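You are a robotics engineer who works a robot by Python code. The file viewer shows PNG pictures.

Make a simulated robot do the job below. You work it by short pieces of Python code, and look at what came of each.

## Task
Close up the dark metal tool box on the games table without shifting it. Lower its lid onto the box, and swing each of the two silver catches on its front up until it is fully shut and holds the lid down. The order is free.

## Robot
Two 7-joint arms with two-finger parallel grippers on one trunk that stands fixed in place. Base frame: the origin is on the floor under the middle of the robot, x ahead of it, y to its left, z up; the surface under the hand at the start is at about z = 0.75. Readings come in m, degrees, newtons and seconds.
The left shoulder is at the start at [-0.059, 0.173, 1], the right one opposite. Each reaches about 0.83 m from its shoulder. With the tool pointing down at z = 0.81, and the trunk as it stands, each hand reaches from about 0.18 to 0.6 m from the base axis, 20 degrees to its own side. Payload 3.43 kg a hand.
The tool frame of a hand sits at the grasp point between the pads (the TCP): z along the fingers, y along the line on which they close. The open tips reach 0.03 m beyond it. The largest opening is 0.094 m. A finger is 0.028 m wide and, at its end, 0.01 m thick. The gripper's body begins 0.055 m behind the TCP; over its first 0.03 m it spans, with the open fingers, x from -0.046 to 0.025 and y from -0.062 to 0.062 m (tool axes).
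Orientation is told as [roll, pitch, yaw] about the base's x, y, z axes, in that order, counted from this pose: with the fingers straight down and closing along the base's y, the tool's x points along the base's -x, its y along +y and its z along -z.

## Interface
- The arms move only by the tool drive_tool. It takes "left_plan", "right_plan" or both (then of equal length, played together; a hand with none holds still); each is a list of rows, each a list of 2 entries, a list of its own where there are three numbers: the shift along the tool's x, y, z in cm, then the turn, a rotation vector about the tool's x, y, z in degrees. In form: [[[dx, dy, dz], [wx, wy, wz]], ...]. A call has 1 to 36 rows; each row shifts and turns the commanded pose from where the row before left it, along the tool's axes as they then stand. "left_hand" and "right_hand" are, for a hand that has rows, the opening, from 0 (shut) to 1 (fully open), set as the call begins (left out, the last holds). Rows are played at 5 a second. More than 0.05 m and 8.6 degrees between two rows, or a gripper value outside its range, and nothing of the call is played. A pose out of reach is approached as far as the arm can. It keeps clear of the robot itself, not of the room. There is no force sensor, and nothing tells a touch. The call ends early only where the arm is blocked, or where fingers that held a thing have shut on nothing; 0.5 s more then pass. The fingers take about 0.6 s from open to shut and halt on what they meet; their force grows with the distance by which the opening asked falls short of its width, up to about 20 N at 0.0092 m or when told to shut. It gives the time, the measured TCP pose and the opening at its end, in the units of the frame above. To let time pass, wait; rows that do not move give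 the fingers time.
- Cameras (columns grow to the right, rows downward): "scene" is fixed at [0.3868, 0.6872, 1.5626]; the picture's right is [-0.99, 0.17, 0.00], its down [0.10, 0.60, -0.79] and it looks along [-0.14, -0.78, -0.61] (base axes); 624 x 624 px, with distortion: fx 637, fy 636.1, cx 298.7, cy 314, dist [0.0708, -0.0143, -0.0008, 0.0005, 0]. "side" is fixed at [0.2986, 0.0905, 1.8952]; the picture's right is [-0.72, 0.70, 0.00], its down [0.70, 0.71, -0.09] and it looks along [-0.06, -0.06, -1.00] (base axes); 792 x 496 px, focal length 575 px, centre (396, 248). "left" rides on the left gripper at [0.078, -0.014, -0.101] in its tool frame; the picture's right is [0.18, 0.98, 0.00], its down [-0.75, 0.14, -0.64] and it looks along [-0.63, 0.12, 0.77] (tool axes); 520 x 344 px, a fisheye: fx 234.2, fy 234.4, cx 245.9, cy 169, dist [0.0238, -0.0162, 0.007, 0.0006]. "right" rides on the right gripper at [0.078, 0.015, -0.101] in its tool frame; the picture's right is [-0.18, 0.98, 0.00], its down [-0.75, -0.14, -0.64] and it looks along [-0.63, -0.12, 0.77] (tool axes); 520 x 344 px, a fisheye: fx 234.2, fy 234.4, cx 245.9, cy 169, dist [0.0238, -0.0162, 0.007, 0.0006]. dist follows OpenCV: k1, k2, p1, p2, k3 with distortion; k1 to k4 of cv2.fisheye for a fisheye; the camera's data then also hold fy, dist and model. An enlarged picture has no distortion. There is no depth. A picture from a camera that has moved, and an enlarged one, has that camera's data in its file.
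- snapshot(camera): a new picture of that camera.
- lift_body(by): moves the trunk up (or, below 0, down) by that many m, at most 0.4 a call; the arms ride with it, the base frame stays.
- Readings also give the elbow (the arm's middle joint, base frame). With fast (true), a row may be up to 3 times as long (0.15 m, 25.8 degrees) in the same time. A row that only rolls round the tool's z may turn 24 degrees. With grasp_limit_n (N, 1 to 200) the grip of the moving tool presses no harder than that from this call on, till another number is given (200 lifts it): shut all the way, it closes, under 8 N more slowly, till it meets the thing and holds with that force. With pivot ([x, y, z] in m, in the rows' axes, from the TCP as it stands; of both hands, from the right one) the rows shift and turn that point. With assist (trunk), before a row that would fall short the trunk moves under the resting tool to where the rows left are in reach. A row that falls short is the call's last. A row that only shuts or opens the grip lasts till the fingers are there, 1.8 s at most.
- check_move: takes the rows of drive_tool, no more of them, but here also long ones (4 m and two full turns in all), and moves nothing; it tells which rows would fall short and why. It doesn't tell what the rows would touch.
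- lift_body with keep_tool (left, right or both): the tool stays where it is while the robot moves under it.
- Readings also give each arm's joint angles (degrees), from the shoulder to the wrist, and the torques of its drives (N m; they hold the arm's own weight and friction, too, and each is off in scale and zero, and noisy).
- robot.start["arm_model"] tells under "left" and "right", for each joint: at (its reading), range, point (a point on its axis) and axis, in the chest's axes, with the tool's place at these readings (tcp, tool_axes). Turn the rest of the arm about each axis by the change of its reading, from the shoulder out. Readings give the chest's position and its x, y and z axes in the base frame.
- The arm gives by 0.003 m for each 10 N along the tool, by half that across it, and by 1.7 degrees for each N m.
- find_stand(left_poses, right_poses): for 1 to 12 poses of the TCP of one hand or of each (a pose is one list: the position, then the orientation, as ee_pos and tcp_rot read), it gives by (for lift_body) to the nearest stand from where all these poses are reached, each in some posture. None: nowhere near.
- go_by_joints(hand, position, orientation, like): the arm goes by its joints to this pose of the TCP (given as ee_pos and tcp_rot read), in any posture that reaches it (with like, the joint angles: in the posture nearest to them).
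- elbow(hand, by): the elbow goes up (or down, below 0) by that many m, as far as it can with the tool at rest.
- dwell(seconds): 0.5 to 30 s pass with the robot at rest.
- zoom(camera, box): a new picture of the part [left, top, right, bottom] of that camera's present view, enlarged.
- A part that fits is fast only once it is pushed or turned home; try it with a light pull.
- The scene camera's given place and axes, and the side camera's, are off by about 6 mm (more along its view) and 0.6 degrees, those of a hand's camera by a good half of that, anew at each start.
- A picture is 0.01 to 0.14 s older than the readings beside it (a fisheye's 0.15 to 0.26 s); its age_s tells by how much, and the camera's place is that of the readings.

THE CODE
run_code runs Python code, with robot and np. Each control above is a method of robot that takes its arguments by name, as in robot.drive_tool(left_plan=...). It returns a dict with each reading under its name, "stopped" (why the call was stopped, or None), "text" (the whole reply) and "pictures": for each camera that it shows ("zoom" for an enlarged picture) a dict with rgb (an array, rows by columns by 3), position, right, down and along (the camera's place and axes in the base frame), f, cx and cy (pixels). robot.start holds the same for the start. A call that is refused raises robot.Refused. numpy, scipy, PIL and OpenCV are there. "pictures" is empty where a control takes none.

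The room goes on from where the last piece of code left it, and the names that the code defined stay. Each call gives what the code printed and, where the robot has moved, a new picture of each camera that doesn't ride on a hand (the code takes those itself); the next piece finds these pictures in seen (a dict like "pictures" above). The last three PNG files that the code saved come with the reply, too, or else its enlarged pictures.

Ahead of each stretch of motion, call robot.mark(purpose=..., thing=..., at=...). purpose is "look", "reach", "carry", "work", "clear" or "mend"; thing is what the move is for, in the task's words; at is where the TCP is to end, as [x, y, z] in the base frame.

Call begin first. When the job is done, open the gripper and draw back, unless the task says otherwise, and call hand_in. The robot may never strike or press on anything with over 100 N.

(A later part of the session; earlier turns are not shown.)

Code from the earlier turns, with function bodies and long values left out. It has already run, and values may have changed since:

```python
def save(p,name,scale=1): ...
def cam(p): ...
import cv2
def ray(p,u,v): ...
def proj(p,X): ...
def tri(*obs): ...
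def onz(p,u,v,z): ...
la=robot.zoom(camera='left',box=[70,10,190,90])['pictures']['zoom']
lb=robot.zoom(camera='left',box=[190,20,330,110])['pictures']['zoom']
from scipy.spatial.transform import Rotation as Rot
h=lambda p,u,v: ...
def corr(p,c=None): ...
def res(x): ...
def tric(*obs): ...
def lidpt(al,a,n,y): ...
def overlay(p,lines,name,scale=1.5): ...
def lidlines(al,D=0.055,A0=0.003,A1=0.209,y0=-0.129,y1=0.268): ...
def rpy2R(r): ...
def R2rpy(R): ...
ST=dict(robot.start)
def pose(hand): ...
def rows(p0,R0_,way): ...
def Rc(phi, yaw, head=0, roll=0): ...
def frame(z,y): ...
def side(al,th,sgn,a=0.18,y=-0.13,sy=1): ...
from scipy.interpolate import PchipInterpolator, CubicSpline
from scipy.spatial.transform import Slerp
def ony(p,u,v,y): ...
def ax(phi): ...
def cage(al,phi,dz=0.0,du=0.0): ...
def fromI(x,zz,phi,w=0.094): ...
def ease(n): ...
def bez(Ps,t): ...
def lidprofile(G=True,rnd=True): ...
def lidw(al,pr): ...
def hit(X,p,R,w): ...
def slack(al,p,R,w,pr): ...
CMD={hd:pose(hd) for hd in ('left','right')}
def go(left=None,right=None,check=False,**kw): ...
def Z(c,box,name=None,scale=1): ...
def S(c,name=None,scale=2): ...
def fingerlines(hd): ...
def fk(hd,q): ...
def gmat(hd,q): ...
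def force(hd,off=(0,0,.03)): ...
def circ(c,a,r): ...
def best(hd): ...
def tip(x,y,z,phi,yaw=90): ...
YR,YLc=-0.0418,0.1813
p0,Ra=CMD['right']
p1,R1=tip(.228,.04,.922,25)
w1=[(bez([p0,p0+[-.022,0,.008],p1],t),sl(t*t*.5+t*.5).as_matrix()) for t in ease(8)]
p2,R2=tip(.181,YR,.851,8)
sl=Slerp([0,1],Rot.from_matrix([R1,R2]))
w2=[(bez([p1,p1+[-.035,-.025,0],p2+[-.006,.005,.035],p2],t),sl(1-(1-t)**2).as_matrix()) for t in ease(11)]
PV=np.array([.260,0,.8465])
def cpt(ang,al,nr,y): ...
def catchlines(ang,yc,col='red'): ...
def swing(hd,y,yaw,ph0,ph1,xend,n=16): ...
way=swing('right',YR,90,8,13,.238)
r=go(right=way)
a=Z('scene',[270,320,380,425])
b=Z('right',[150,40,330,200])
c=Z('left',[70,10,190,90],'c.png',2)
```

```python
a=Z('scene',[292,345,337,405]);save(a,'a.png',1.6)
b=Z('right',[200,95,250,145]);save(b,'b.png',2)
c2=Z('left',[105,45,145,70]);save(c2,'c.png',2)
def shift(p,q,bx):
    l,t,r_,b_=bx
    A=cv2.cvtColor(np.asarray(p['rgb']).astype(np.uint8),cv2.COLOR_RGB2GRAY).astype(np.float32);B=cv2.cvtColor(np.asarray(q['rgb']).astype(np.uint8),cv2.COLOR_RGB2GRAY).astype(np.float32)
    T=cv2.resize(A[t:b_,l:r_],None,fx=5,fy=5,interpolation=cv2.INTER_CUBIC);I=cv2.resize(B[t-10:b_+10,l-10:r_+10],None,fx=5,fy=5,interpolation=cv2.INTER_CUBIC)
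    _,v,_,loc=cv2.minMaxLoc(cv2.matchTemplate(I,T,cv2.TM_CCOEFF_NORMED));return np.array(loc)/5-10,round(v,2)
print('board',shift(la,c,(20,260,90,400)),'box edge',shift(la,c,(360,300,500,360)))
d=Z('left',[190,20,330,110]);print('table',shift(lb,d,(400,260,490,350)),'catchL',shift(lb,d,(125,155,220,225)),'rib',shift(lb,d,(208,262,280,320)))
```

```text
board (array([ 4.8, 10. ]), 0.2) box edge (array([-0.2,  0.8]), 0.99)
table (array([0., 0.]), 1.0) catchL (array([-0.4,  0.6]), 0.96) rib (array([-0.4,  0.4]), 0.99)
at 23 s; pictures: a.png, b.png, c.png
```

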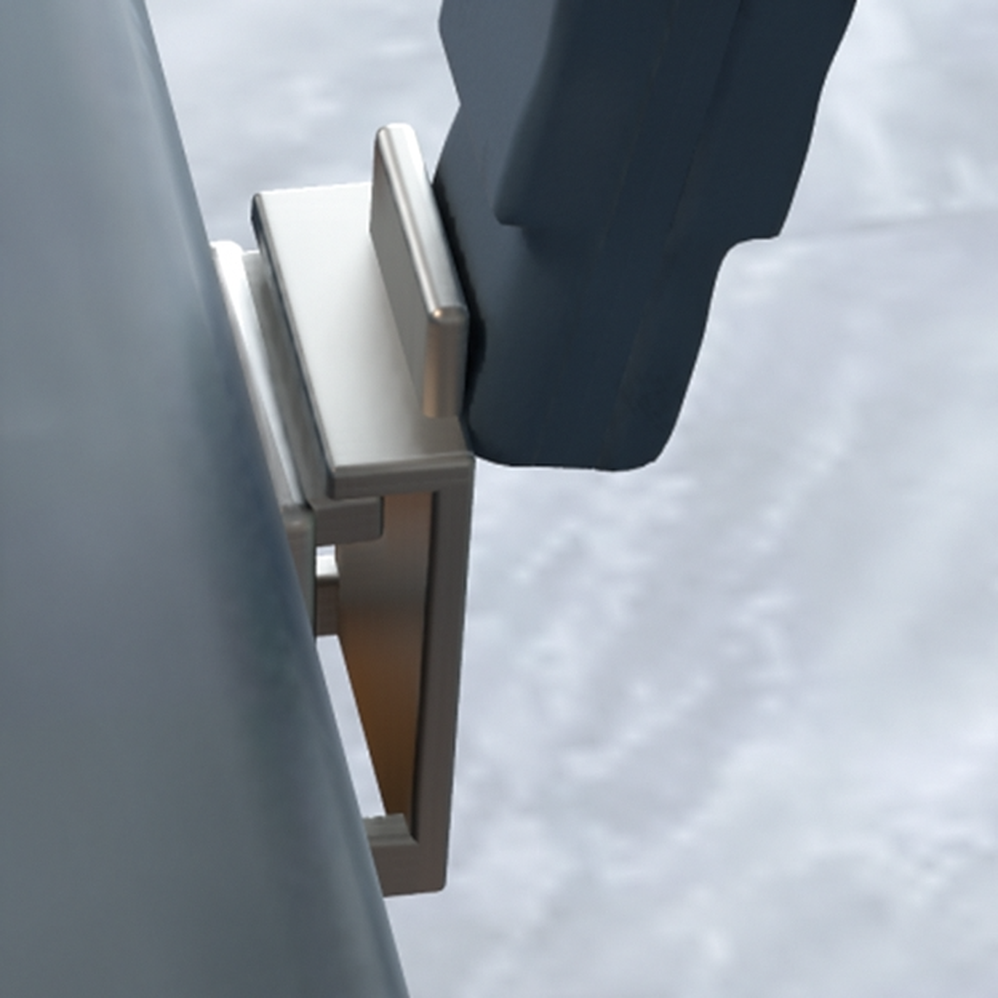

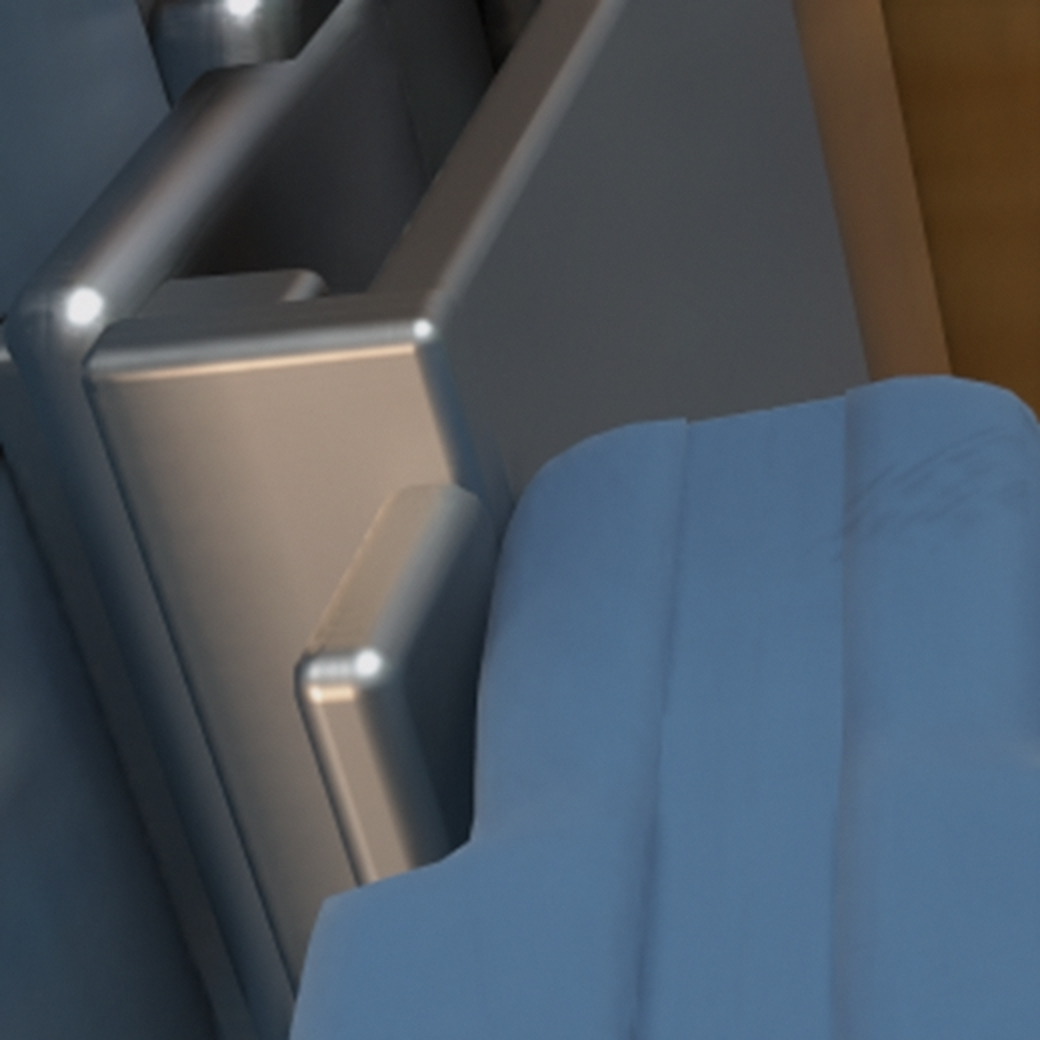

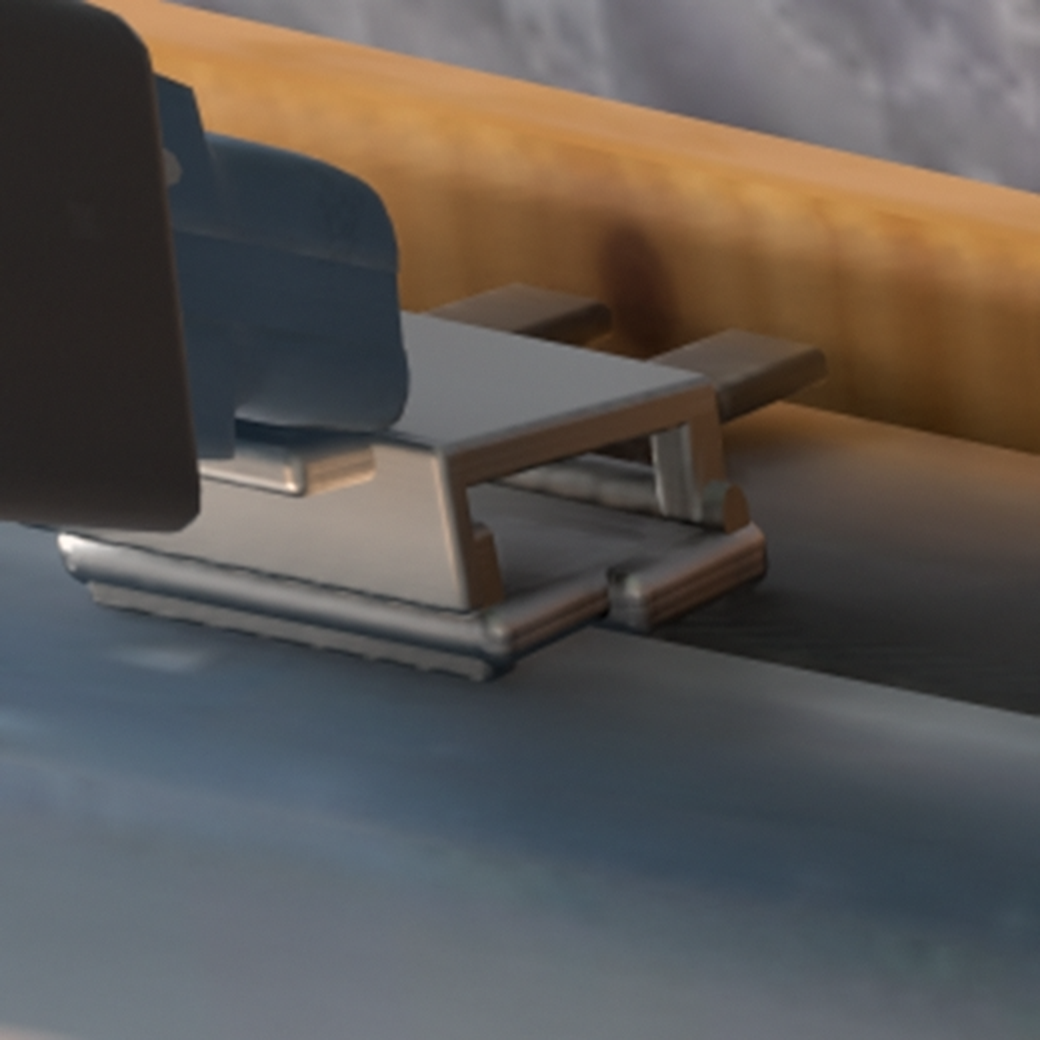

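```python
a_prev=a;c_prev=c
p,R=CMD['right'];way=[(p+np.array([.0035*t,0,0]),R) for t in ease(4)]
robot.mark(purpose='work',thing='right silver catch',at=way[-1][0].tolist())
r=go(right=way);best('right');force('right')
a=Z('scene',[292,345,337,405]);overlay(a,[([[x,-.0223,.84],[x,-.0223,.90]],'red') for x in (.249,)],'a.png',1.6)
b=Z('right',[200,95,250,145]);save(b,'b.png',2)
c2=Z('left',[105,45,145,70]);save(c2,'c.png',2)
c=Z('left',[70,10,190,90]);print('box edge',shift(la,c,(360,300,500,360)))
d=Z('left',[190,20,330,110]);print('table',shift(lb,d,(400,260,490,350)),'catchL',shift(lb,d,(125,155,220,225)),'rib',shift(lb,d,(208,262,280,320)))
```

```text
right 4 rows; max step 0.12 0.0
clock: 24.2
left_ee_pos: [0.2214, 0.1978, 1.1937]
left_tcp_rot: [0.0, 0.0, 0.0]
left_gripper_width: 0.0943
left_joint angles: [29.3, -17.8, 40.9, 89.9, -9.7, 98.8, 7.4]
left_joint torques: [-1.42, -5.43, 1.92, -3.93, 0.02, 0.13, 0.05]
left_elbow: [-0.0634, 0.2281, 1.3202]
right_ee_pos: [0.2332, -0.0395, 0.9235]
right_tcp_rot: [-12.7, 0.1, 90.0]
right_gripper_width: 0.0
right_joint angles: [-73.0, 9.2, -37.2, 134.4, -38.2, 38.5, -27.0]
right_joint torques: [-1.58, -3.36, 1.52, -5.87, -0.59, -0.11, 0.01]
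right_elbow: [0.0302, -0.2166, 1.3088]
right joints allow a turn about the tool's z of: [240.0, -150.0]
trunk travel left (down, up): [-0.276, 0.059]
chest position: [-0.0896, -0.0002, 1.0038]
chest axes: [[0.9894, 0.0, -0.1454], [0.0, 1.0, -0.0001], [0.1454, 0.0001, 0.9894]]
right error mm [-1.5515  2.3     0.2689] deg [-0.1     0.3    -0.0003]
right reading [ 0.2332 -0.0395  0.9235] joints [ 0.2338 -0.0417  0.9224] camera [ 0.2321 -0.0405  0.9226] cmd [ 0.2348 -0.0418  0.9232]
right torque rest [ 1.0292 -0.3743 -0.086  -1.7921 -0.4261  0.0197  0.0101] force on finger [-2.3685  1.4108 -3.3152] unexplained [ 0.8128  0.4094  0.3238 -0.2852  0.0642  0.0462  0.0103]
box edge (array([-0.2,  0.8]), 0.99)
table (array([0., 0.]), 1.0) catchL (array([-0.6,  0.6]), 0.96) rib (array([-0.6,  0.4]), 0.99)
at 24 s; pictures: scene, side, a.png, b.png, c.png
```

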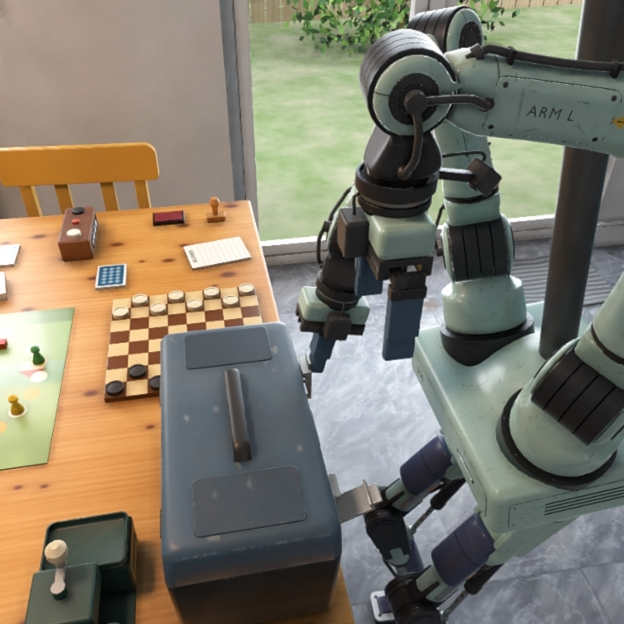

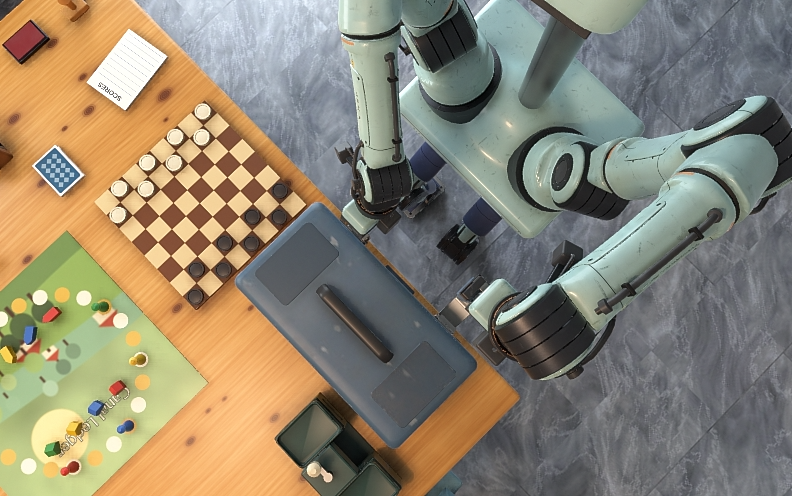

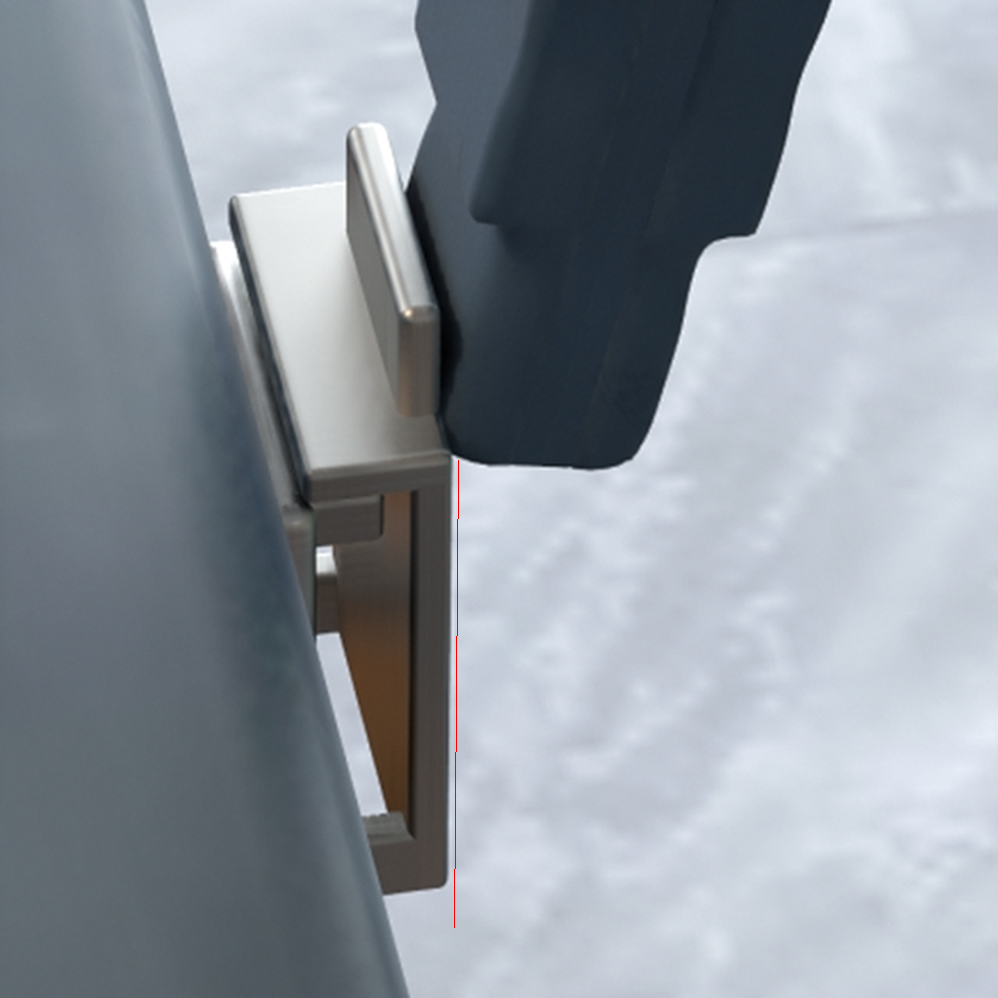

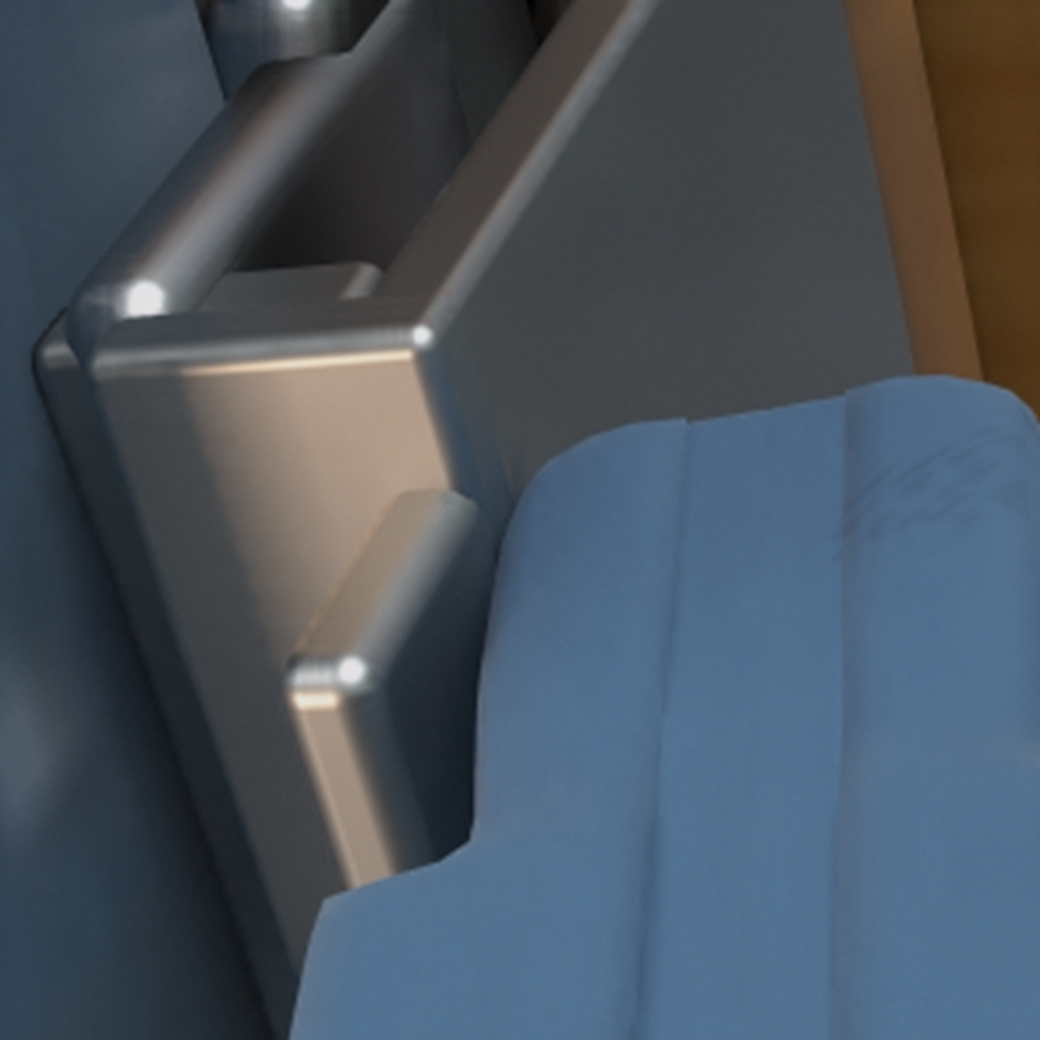

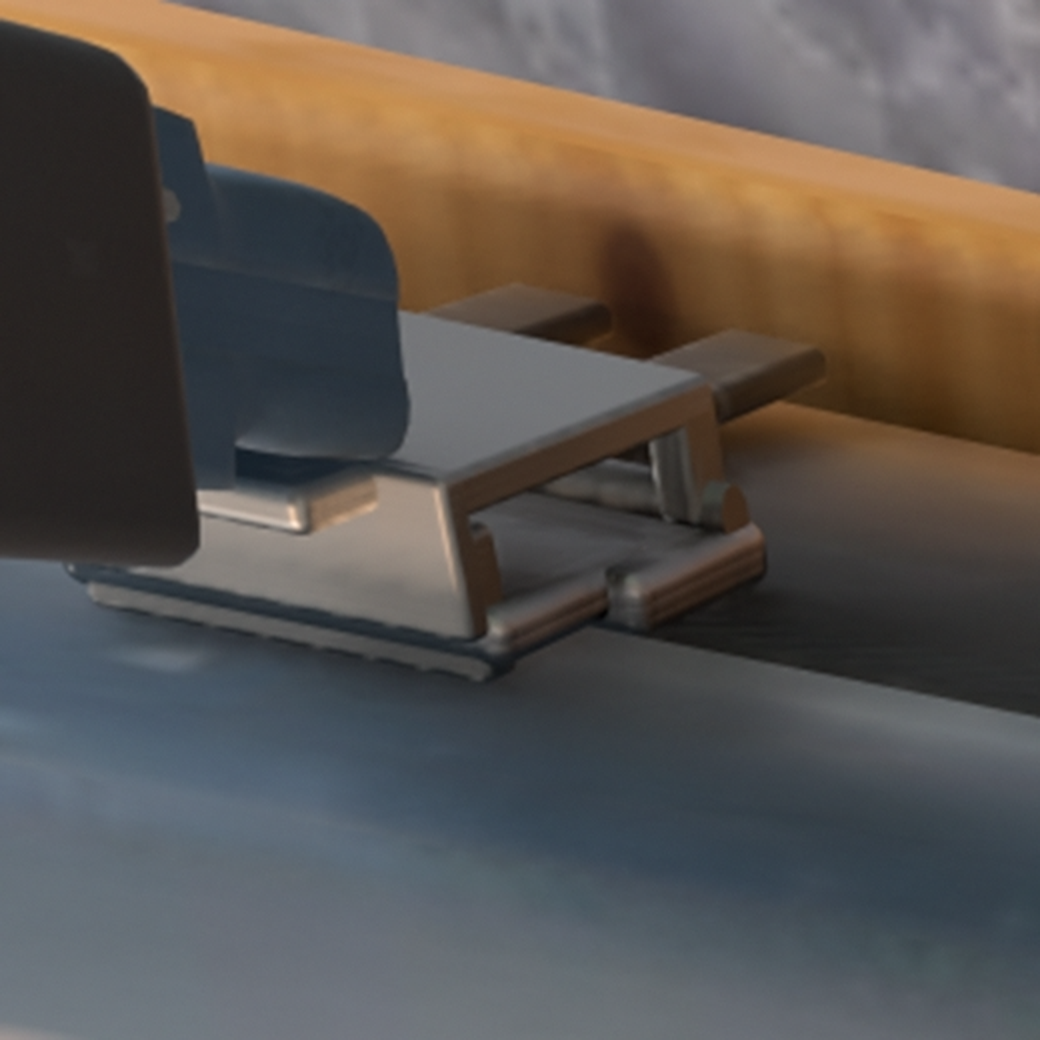

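```python
a_prev=a
p,R=CMD['right'];way=[(p+np.array([.0015*t,0,0]),R) for t in ease(2)]
robot.mark(purpose='work',thing='right silver catch',at=way[-1][0].tolist())
r=go(right=way);force('right')
a=Z('scene',[292,345,337,405]);overlay(a,[([[x,-.0223,.84],[x,-.0223,.90]],'red') for x in (.249,)],'a.png',1.6)
print('px, 6.7 per mm: hook',shift(a_prev,a,(140,70,245,135)),'root',shift(a_prev,a,(235,500,295,570)),'finger',shift(a_prev,a,(380,120,490,300)))
c=Z('left',[70,10,190,90]);print('box edge',shift(la,c,(360,300,500,360)))
```

```text
right 2 rows; max step 0.08 0.0
clock: 24.8
left_ee_pos: [0.2213, 0.1977, 1.1938]
left_tcp_rot: [0.0, 0.0, 0.0]
left_gripper_width: 0.0943
left_joint angles: [29.3, -17.8, 40.9, 89.9, -9.7, 98.8, 7.4]
left_joint torques: [-1.39, -5.29, 1.77, -3.9, 0.01, 0.11, 0.05]
left_elbow: [-0.0634, 0.2281, 1.3202]
right_ee_pos: [0.2357, -0.0415, 0.9225]
right_tcp_rot: [-12.6, 0.2, 90.1]
right_gripper_width: 0.0
right_joint angles: [-72.8, 9.2, -37.2, 134.1, -37.9, 38.6, -27.5]
right_joint torques: [-1.61, -3.39, 1.29, -6.35, -0.7, -0.45, 0.01]
right_elbow: [0.0306, -0.2136, 1.3064]
right joints allow a turn about the tool's z of: [240.0, -150.0]
trunk travel left (down, up): [-0.276, 0.059]
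chest position: [-0.0897, -0.0003, 1.0038]
chest axes: [[0.9894, 0.0, -0.1453], [0.0, 1.0, 0.0], [0.1453, 0.0, 0.9894]]
right error mm [-0.5515  0.3    -0.7311] deg [-0.2003  0.3998  0.0993]
right torque rest [ 1.0092 -0.3831 -0.3223 -2.259  -0.5376 -0.3169  0.0101] force on finger [-4.1597  0.669  -2.0419] unexplained [ 0.7021  0.2728  0.1549 -0.2829  0.0942  0.0316  0.0104]
px, 6.7 per mm: hook (array([-6.2, -1.4]), 0.99) root (array([-5.4, -1.6]), 1.0) finger (array([-4.8, -2.8]), 1.0)
box edge (array([0. , 1.2]), 0.99)
at 25 s; pictures: scene, side, a.png
```

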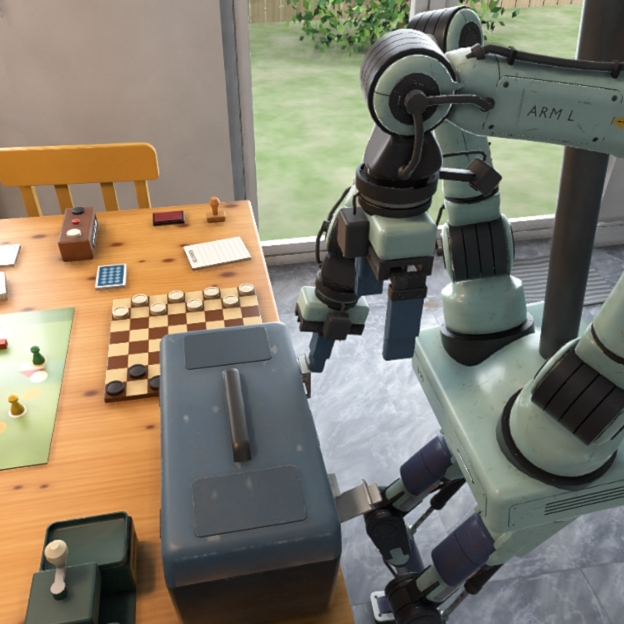

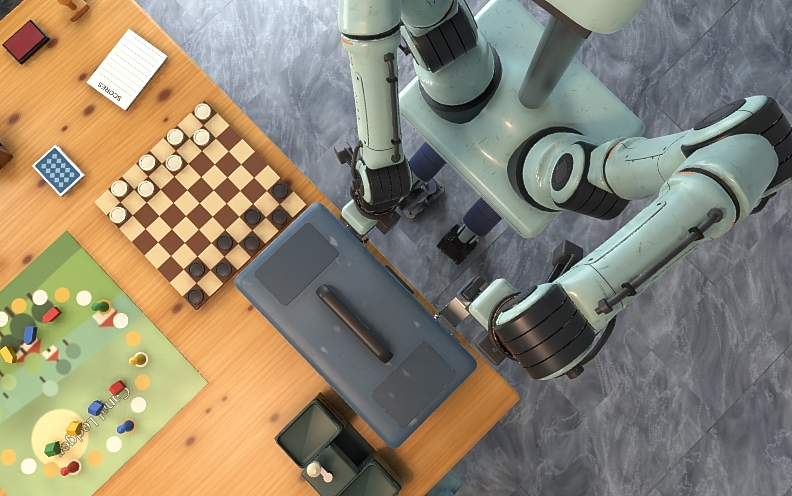

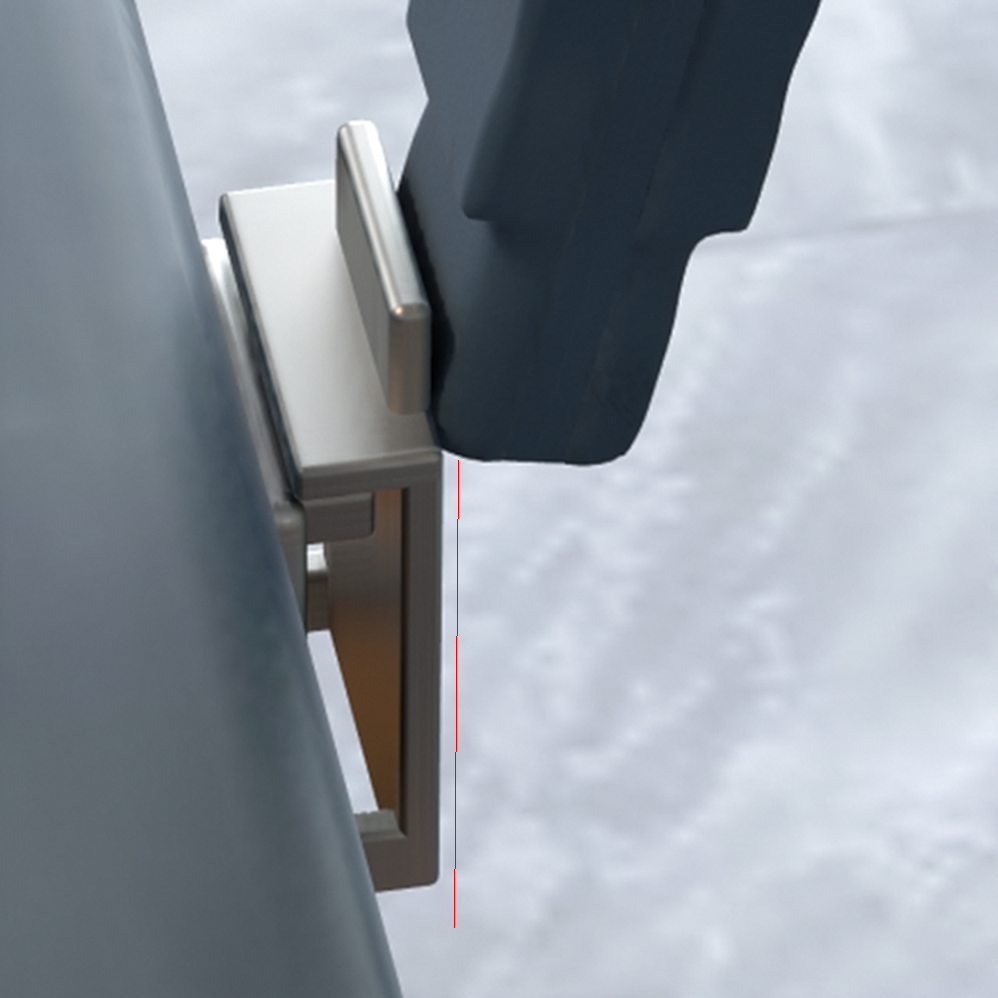

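```python
CMD['left']=(np.array([.2222,.1979,1.1939]),CMD['left'][1])
p0,Ra=CMD['left'];p2,R2=tip(.182,YLc,.851,1,-90)
sl=Slerp([0,1],Rot.from_matrix([Ra,R2]));n=18
wl=[(bez([p0,p0+[-.01,0,-.1],p2+[-.003,0,.12],p2],t),sl(1-(1-t)**1.3).as_matrix()) for t in ease(n)]
q0,Rq=CMD['right'];q2,Rq2=tip(.215,-.075,.985,8)
sr=Slerp([0,1],Rot.from_matrix([Rq,Rq2]))
wr=[(bez([q0,q0+[-.035,0,0],q2+[0,.01,-.05],q2],t),sr(t*t).as_matrix()) for t in list(ease(12))+[1]*(n-12)]
go(left=wl+[tip(.191,YLc,.851,3,-90),tip(.2015,YLc,.87,10,-90),tip(.2415,YLc,.894,12,-90)],right=wr+wr[-3:],check=True)
robot.mark(purpose='reach',thing='left silver catch',at=p2.tolist())
r=go(left=wl,right=wr,left_hand=0.0);best('left');force('left')
a=Z('scene',[300,440,420,545],'a.png',1.5);b=Z('left',[170,40,370,200]);overlay(b,catchlines(24.3,YLc),'b.png',2);c=Z('scene',[292,345,337,405],'c.png',1.6)
```

```text
left 21 rows; max step 4.57 8.22
right 21 rows; max step 1.53 0.82
every row is in reach
left 18 rows; max step 2.6 8.22
right 18 rows; max step 1.53 0.82
clock: 28.8
left_ee_pos: [0.1822, 0.1801, 0.8817]
left_tcp_rot: [1.0, -0.1, -89.9]
left_gripper_width: 0.0002
left_joint angles: [11.9, -4.8, 19.9, 145.5, -33.3, 36.8, -57.0]
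left_joint torques: [-1.12, -5.86, 2.62, -2.41, -0.04, -0.01, 0.09]
left_elbow: [-0.0032, 0.2761, 1.3027]
right_ee_pos: [0.2112, -0.075, 1.0137]
right_tcp_rot: [-8.2, 0.0, 90.1]
right_gripper_width: 0.0
right_joint angles: [-82.2, -8.2, -37.9, 127.3, -34.2, 65.5, -32.1]
right_joint torques: [-2.01, 0.29, 3.37, -5.23, -0.12, -0.03, 0.02]
right_elbow: [0.0008, -0.3025, 1.2874]
left joints allow a turn about the tool's z of: [110.0, -330.0]
right joints allow a turn about the tool's z of: [200.0, -160.0]
trunk travel left (down, up): [-0.276, 0.059]
chest position: [-0.0893, -0.0003, 1.0037]
chest axes: [[0.9893, 0.0, -0.1459], [0.0, 1.0, 0.0], [0.1459, 0.0, 0.9893]]
left error mm [ 0.7236 -1.2     0.7046] deg [-0.1    -0.0001  0.1   ]
right error mm [ 0.3752  0.     -1.008 ] deg [ 0.0002 -0.2     0.1   ]
left reading [0.1822 0.1801 0.8817] joints [0.182  0.1803 0.8808] camera [0.1818 0.1812 0.8818] cmd [0.1815 0.1813 0.881 ]
left torque rest [ 0.4153  0.1318  0.9399  0.7696 -0.0343  0.0103  0.09  ] force on finger [0.6371 0.8083 0.599 ] unexplained [ 0.5276 -0.1771  0.8307  0.3513 -0.1791 -0.0143  0.09  ]
at 29 s; pictures: scene, side, a.png, b.png, c.png
```

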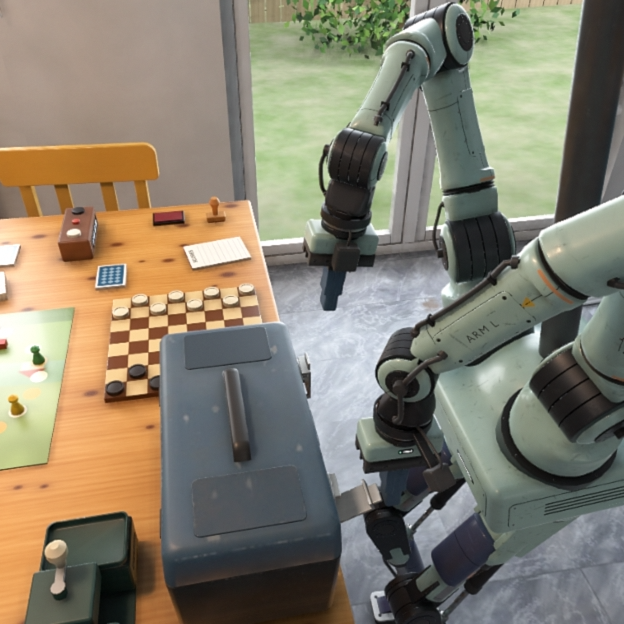

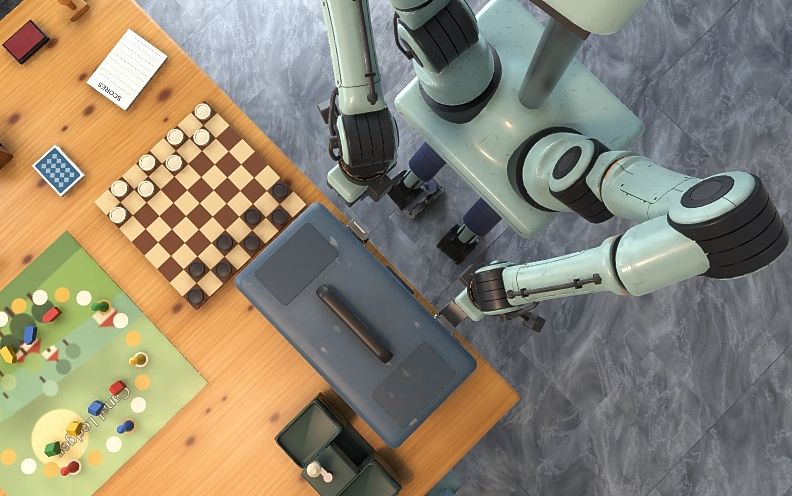

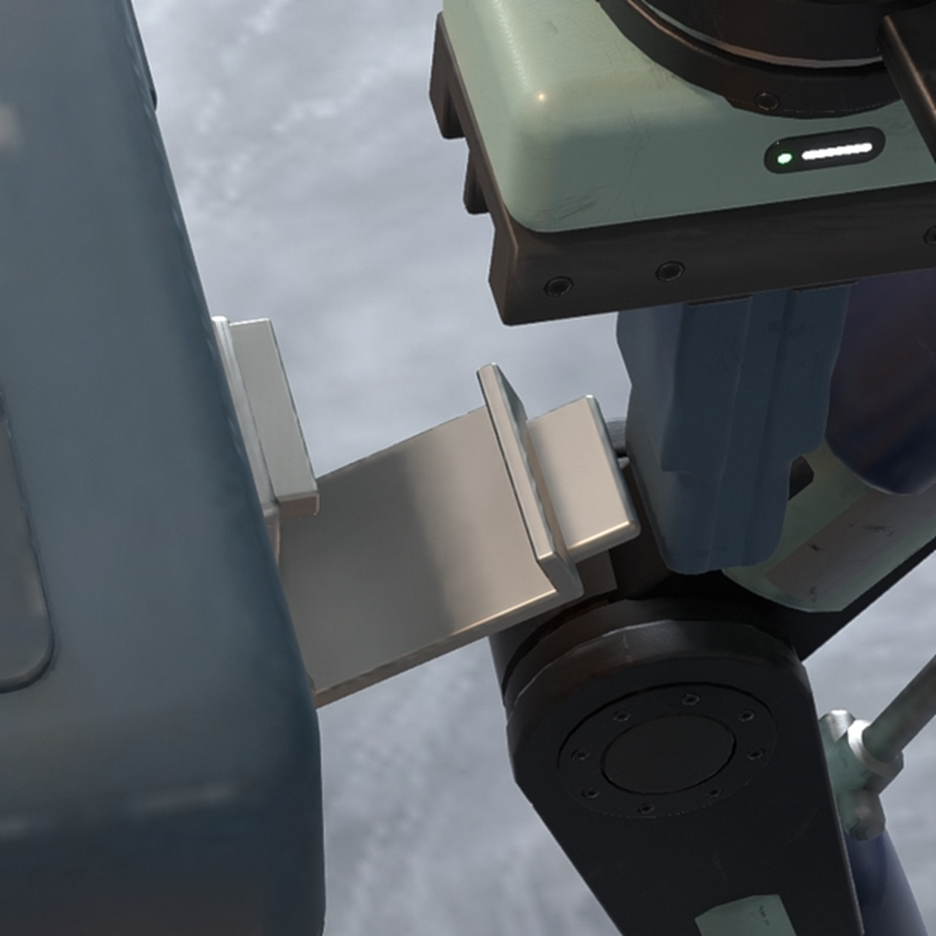

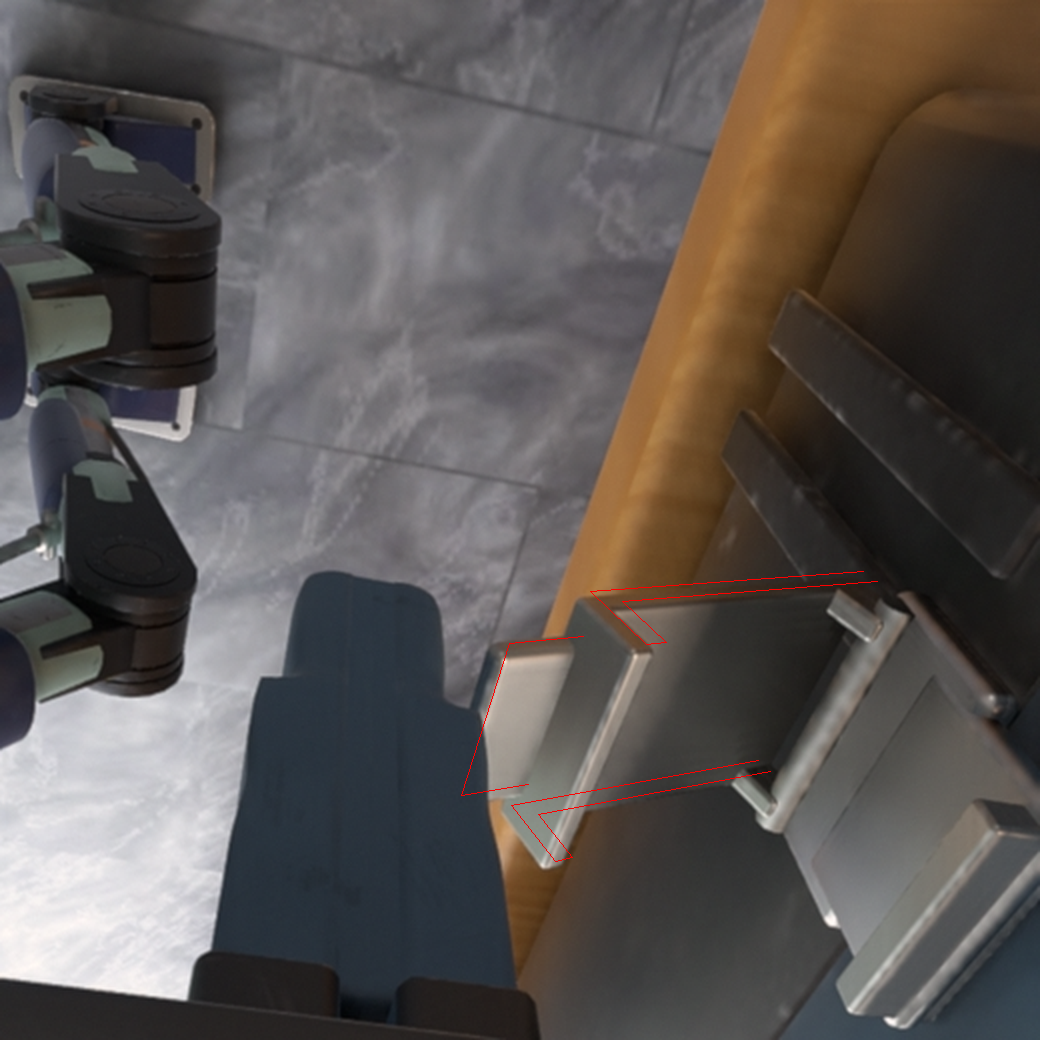

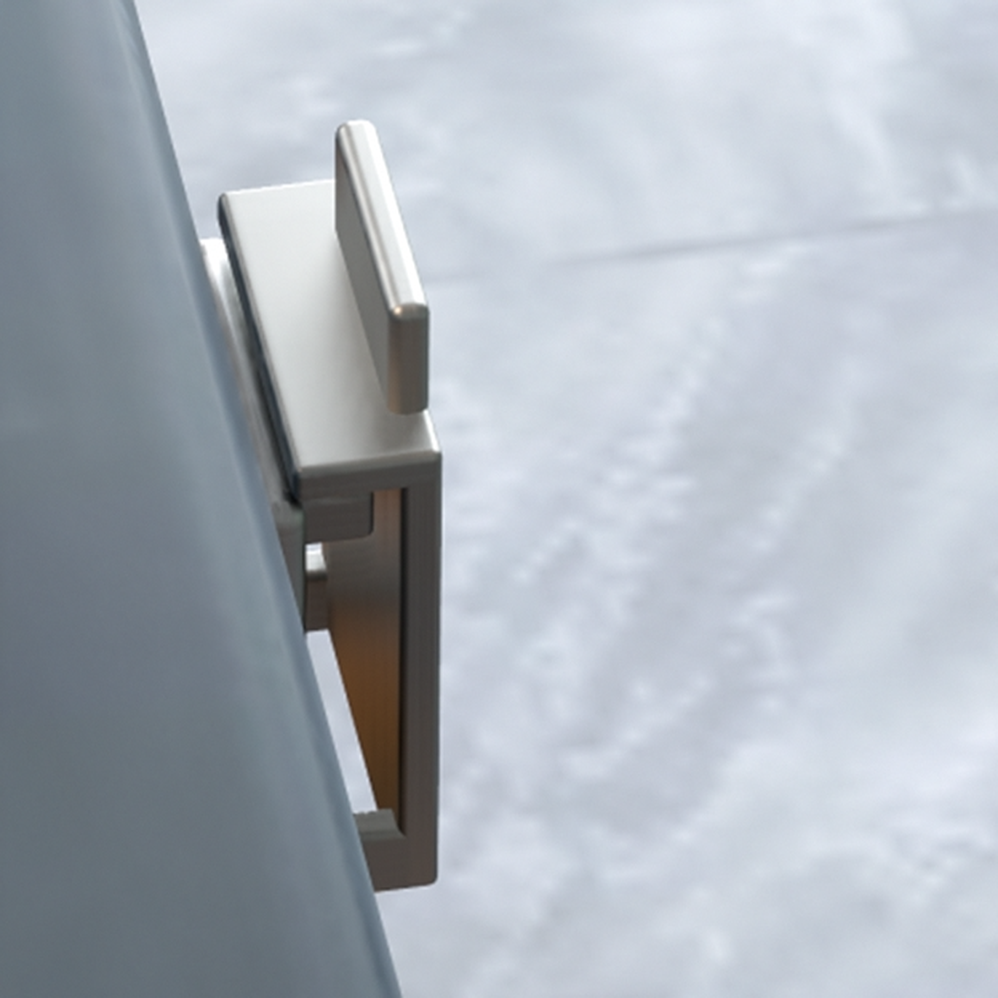

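```python
p,R=CMD['left'];t0=p+.03*R[:,2]
K=np.array([[t0[0],t0[2],1],[.1875,.8515,2],[.1915,.8575,5],[.2,.8705,10],[.2125,.8825,13],[.2275,.8902,13],[.2405,.893,13]])
d=np.linalg.norm(np.diff(K[:,:2],axis=0),axis=1);f=PchipInterpolator(np.r_[0,np.cumsum(d)]/d.sum(),K)
way=[tip(f(t)[0],YLc,f(t)[1],f(t)[2],-90) for t in ease(16)]
ref=Z('scene',[150,300,350,620])
robot.mark(purpose='work',thing='left silver catch',at=way[-1][0].tolist())
r=go(left=way);best('left');force('left')
now=Z('scene',[150,300,350,620]);print('box px',shift(ref,now,(170,330,330,470)),shift(ref,now,(160,50,330,150)))
a=Z('scene',[315,460,365,525]);overlay(a,[([[x,.2008,.84],[x,.2008,.90]],'red') for x in (.249,)],'a.png',1.6)
b=Z('left',[220,60,340,170]);overlay(b,catchlines(90,YLc),'b.png',2)
c=S('right','c.png')
```

```text
left 16 rows; max step 0.68 2.18
left hand would fall short: row 6 (row 6: joint 4 at its end (1 is at the shoulder); short by 0.005 m and 2.0 degrees; another posture of the arm reaches the last pose; with assist the robot looks for a place from which the rows are in reach)
left reading [0.1822 0.1801 0.8817] joints [0.182  0.1803 0.8808] camera [0.1818 0.1812 0.8818] cmd [0.1815 0.1813 0.881 ]
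left torque rest [ 0.4153  0.1318  0.9399  0.7696 -0.0343  0.0103  0.09  ] force on finger [0.6371 0.8083 0.599 ] unexplained [ 0.5276 -0.1771  0.8307  0.3513 -0.1791 -0.0143  0.09  ]
box px (array([0., 0.]), 1.0) (array([0., 0.]), 1.0)
at 29 s; pictures: scene, side, a.png, b.png, c.png
```

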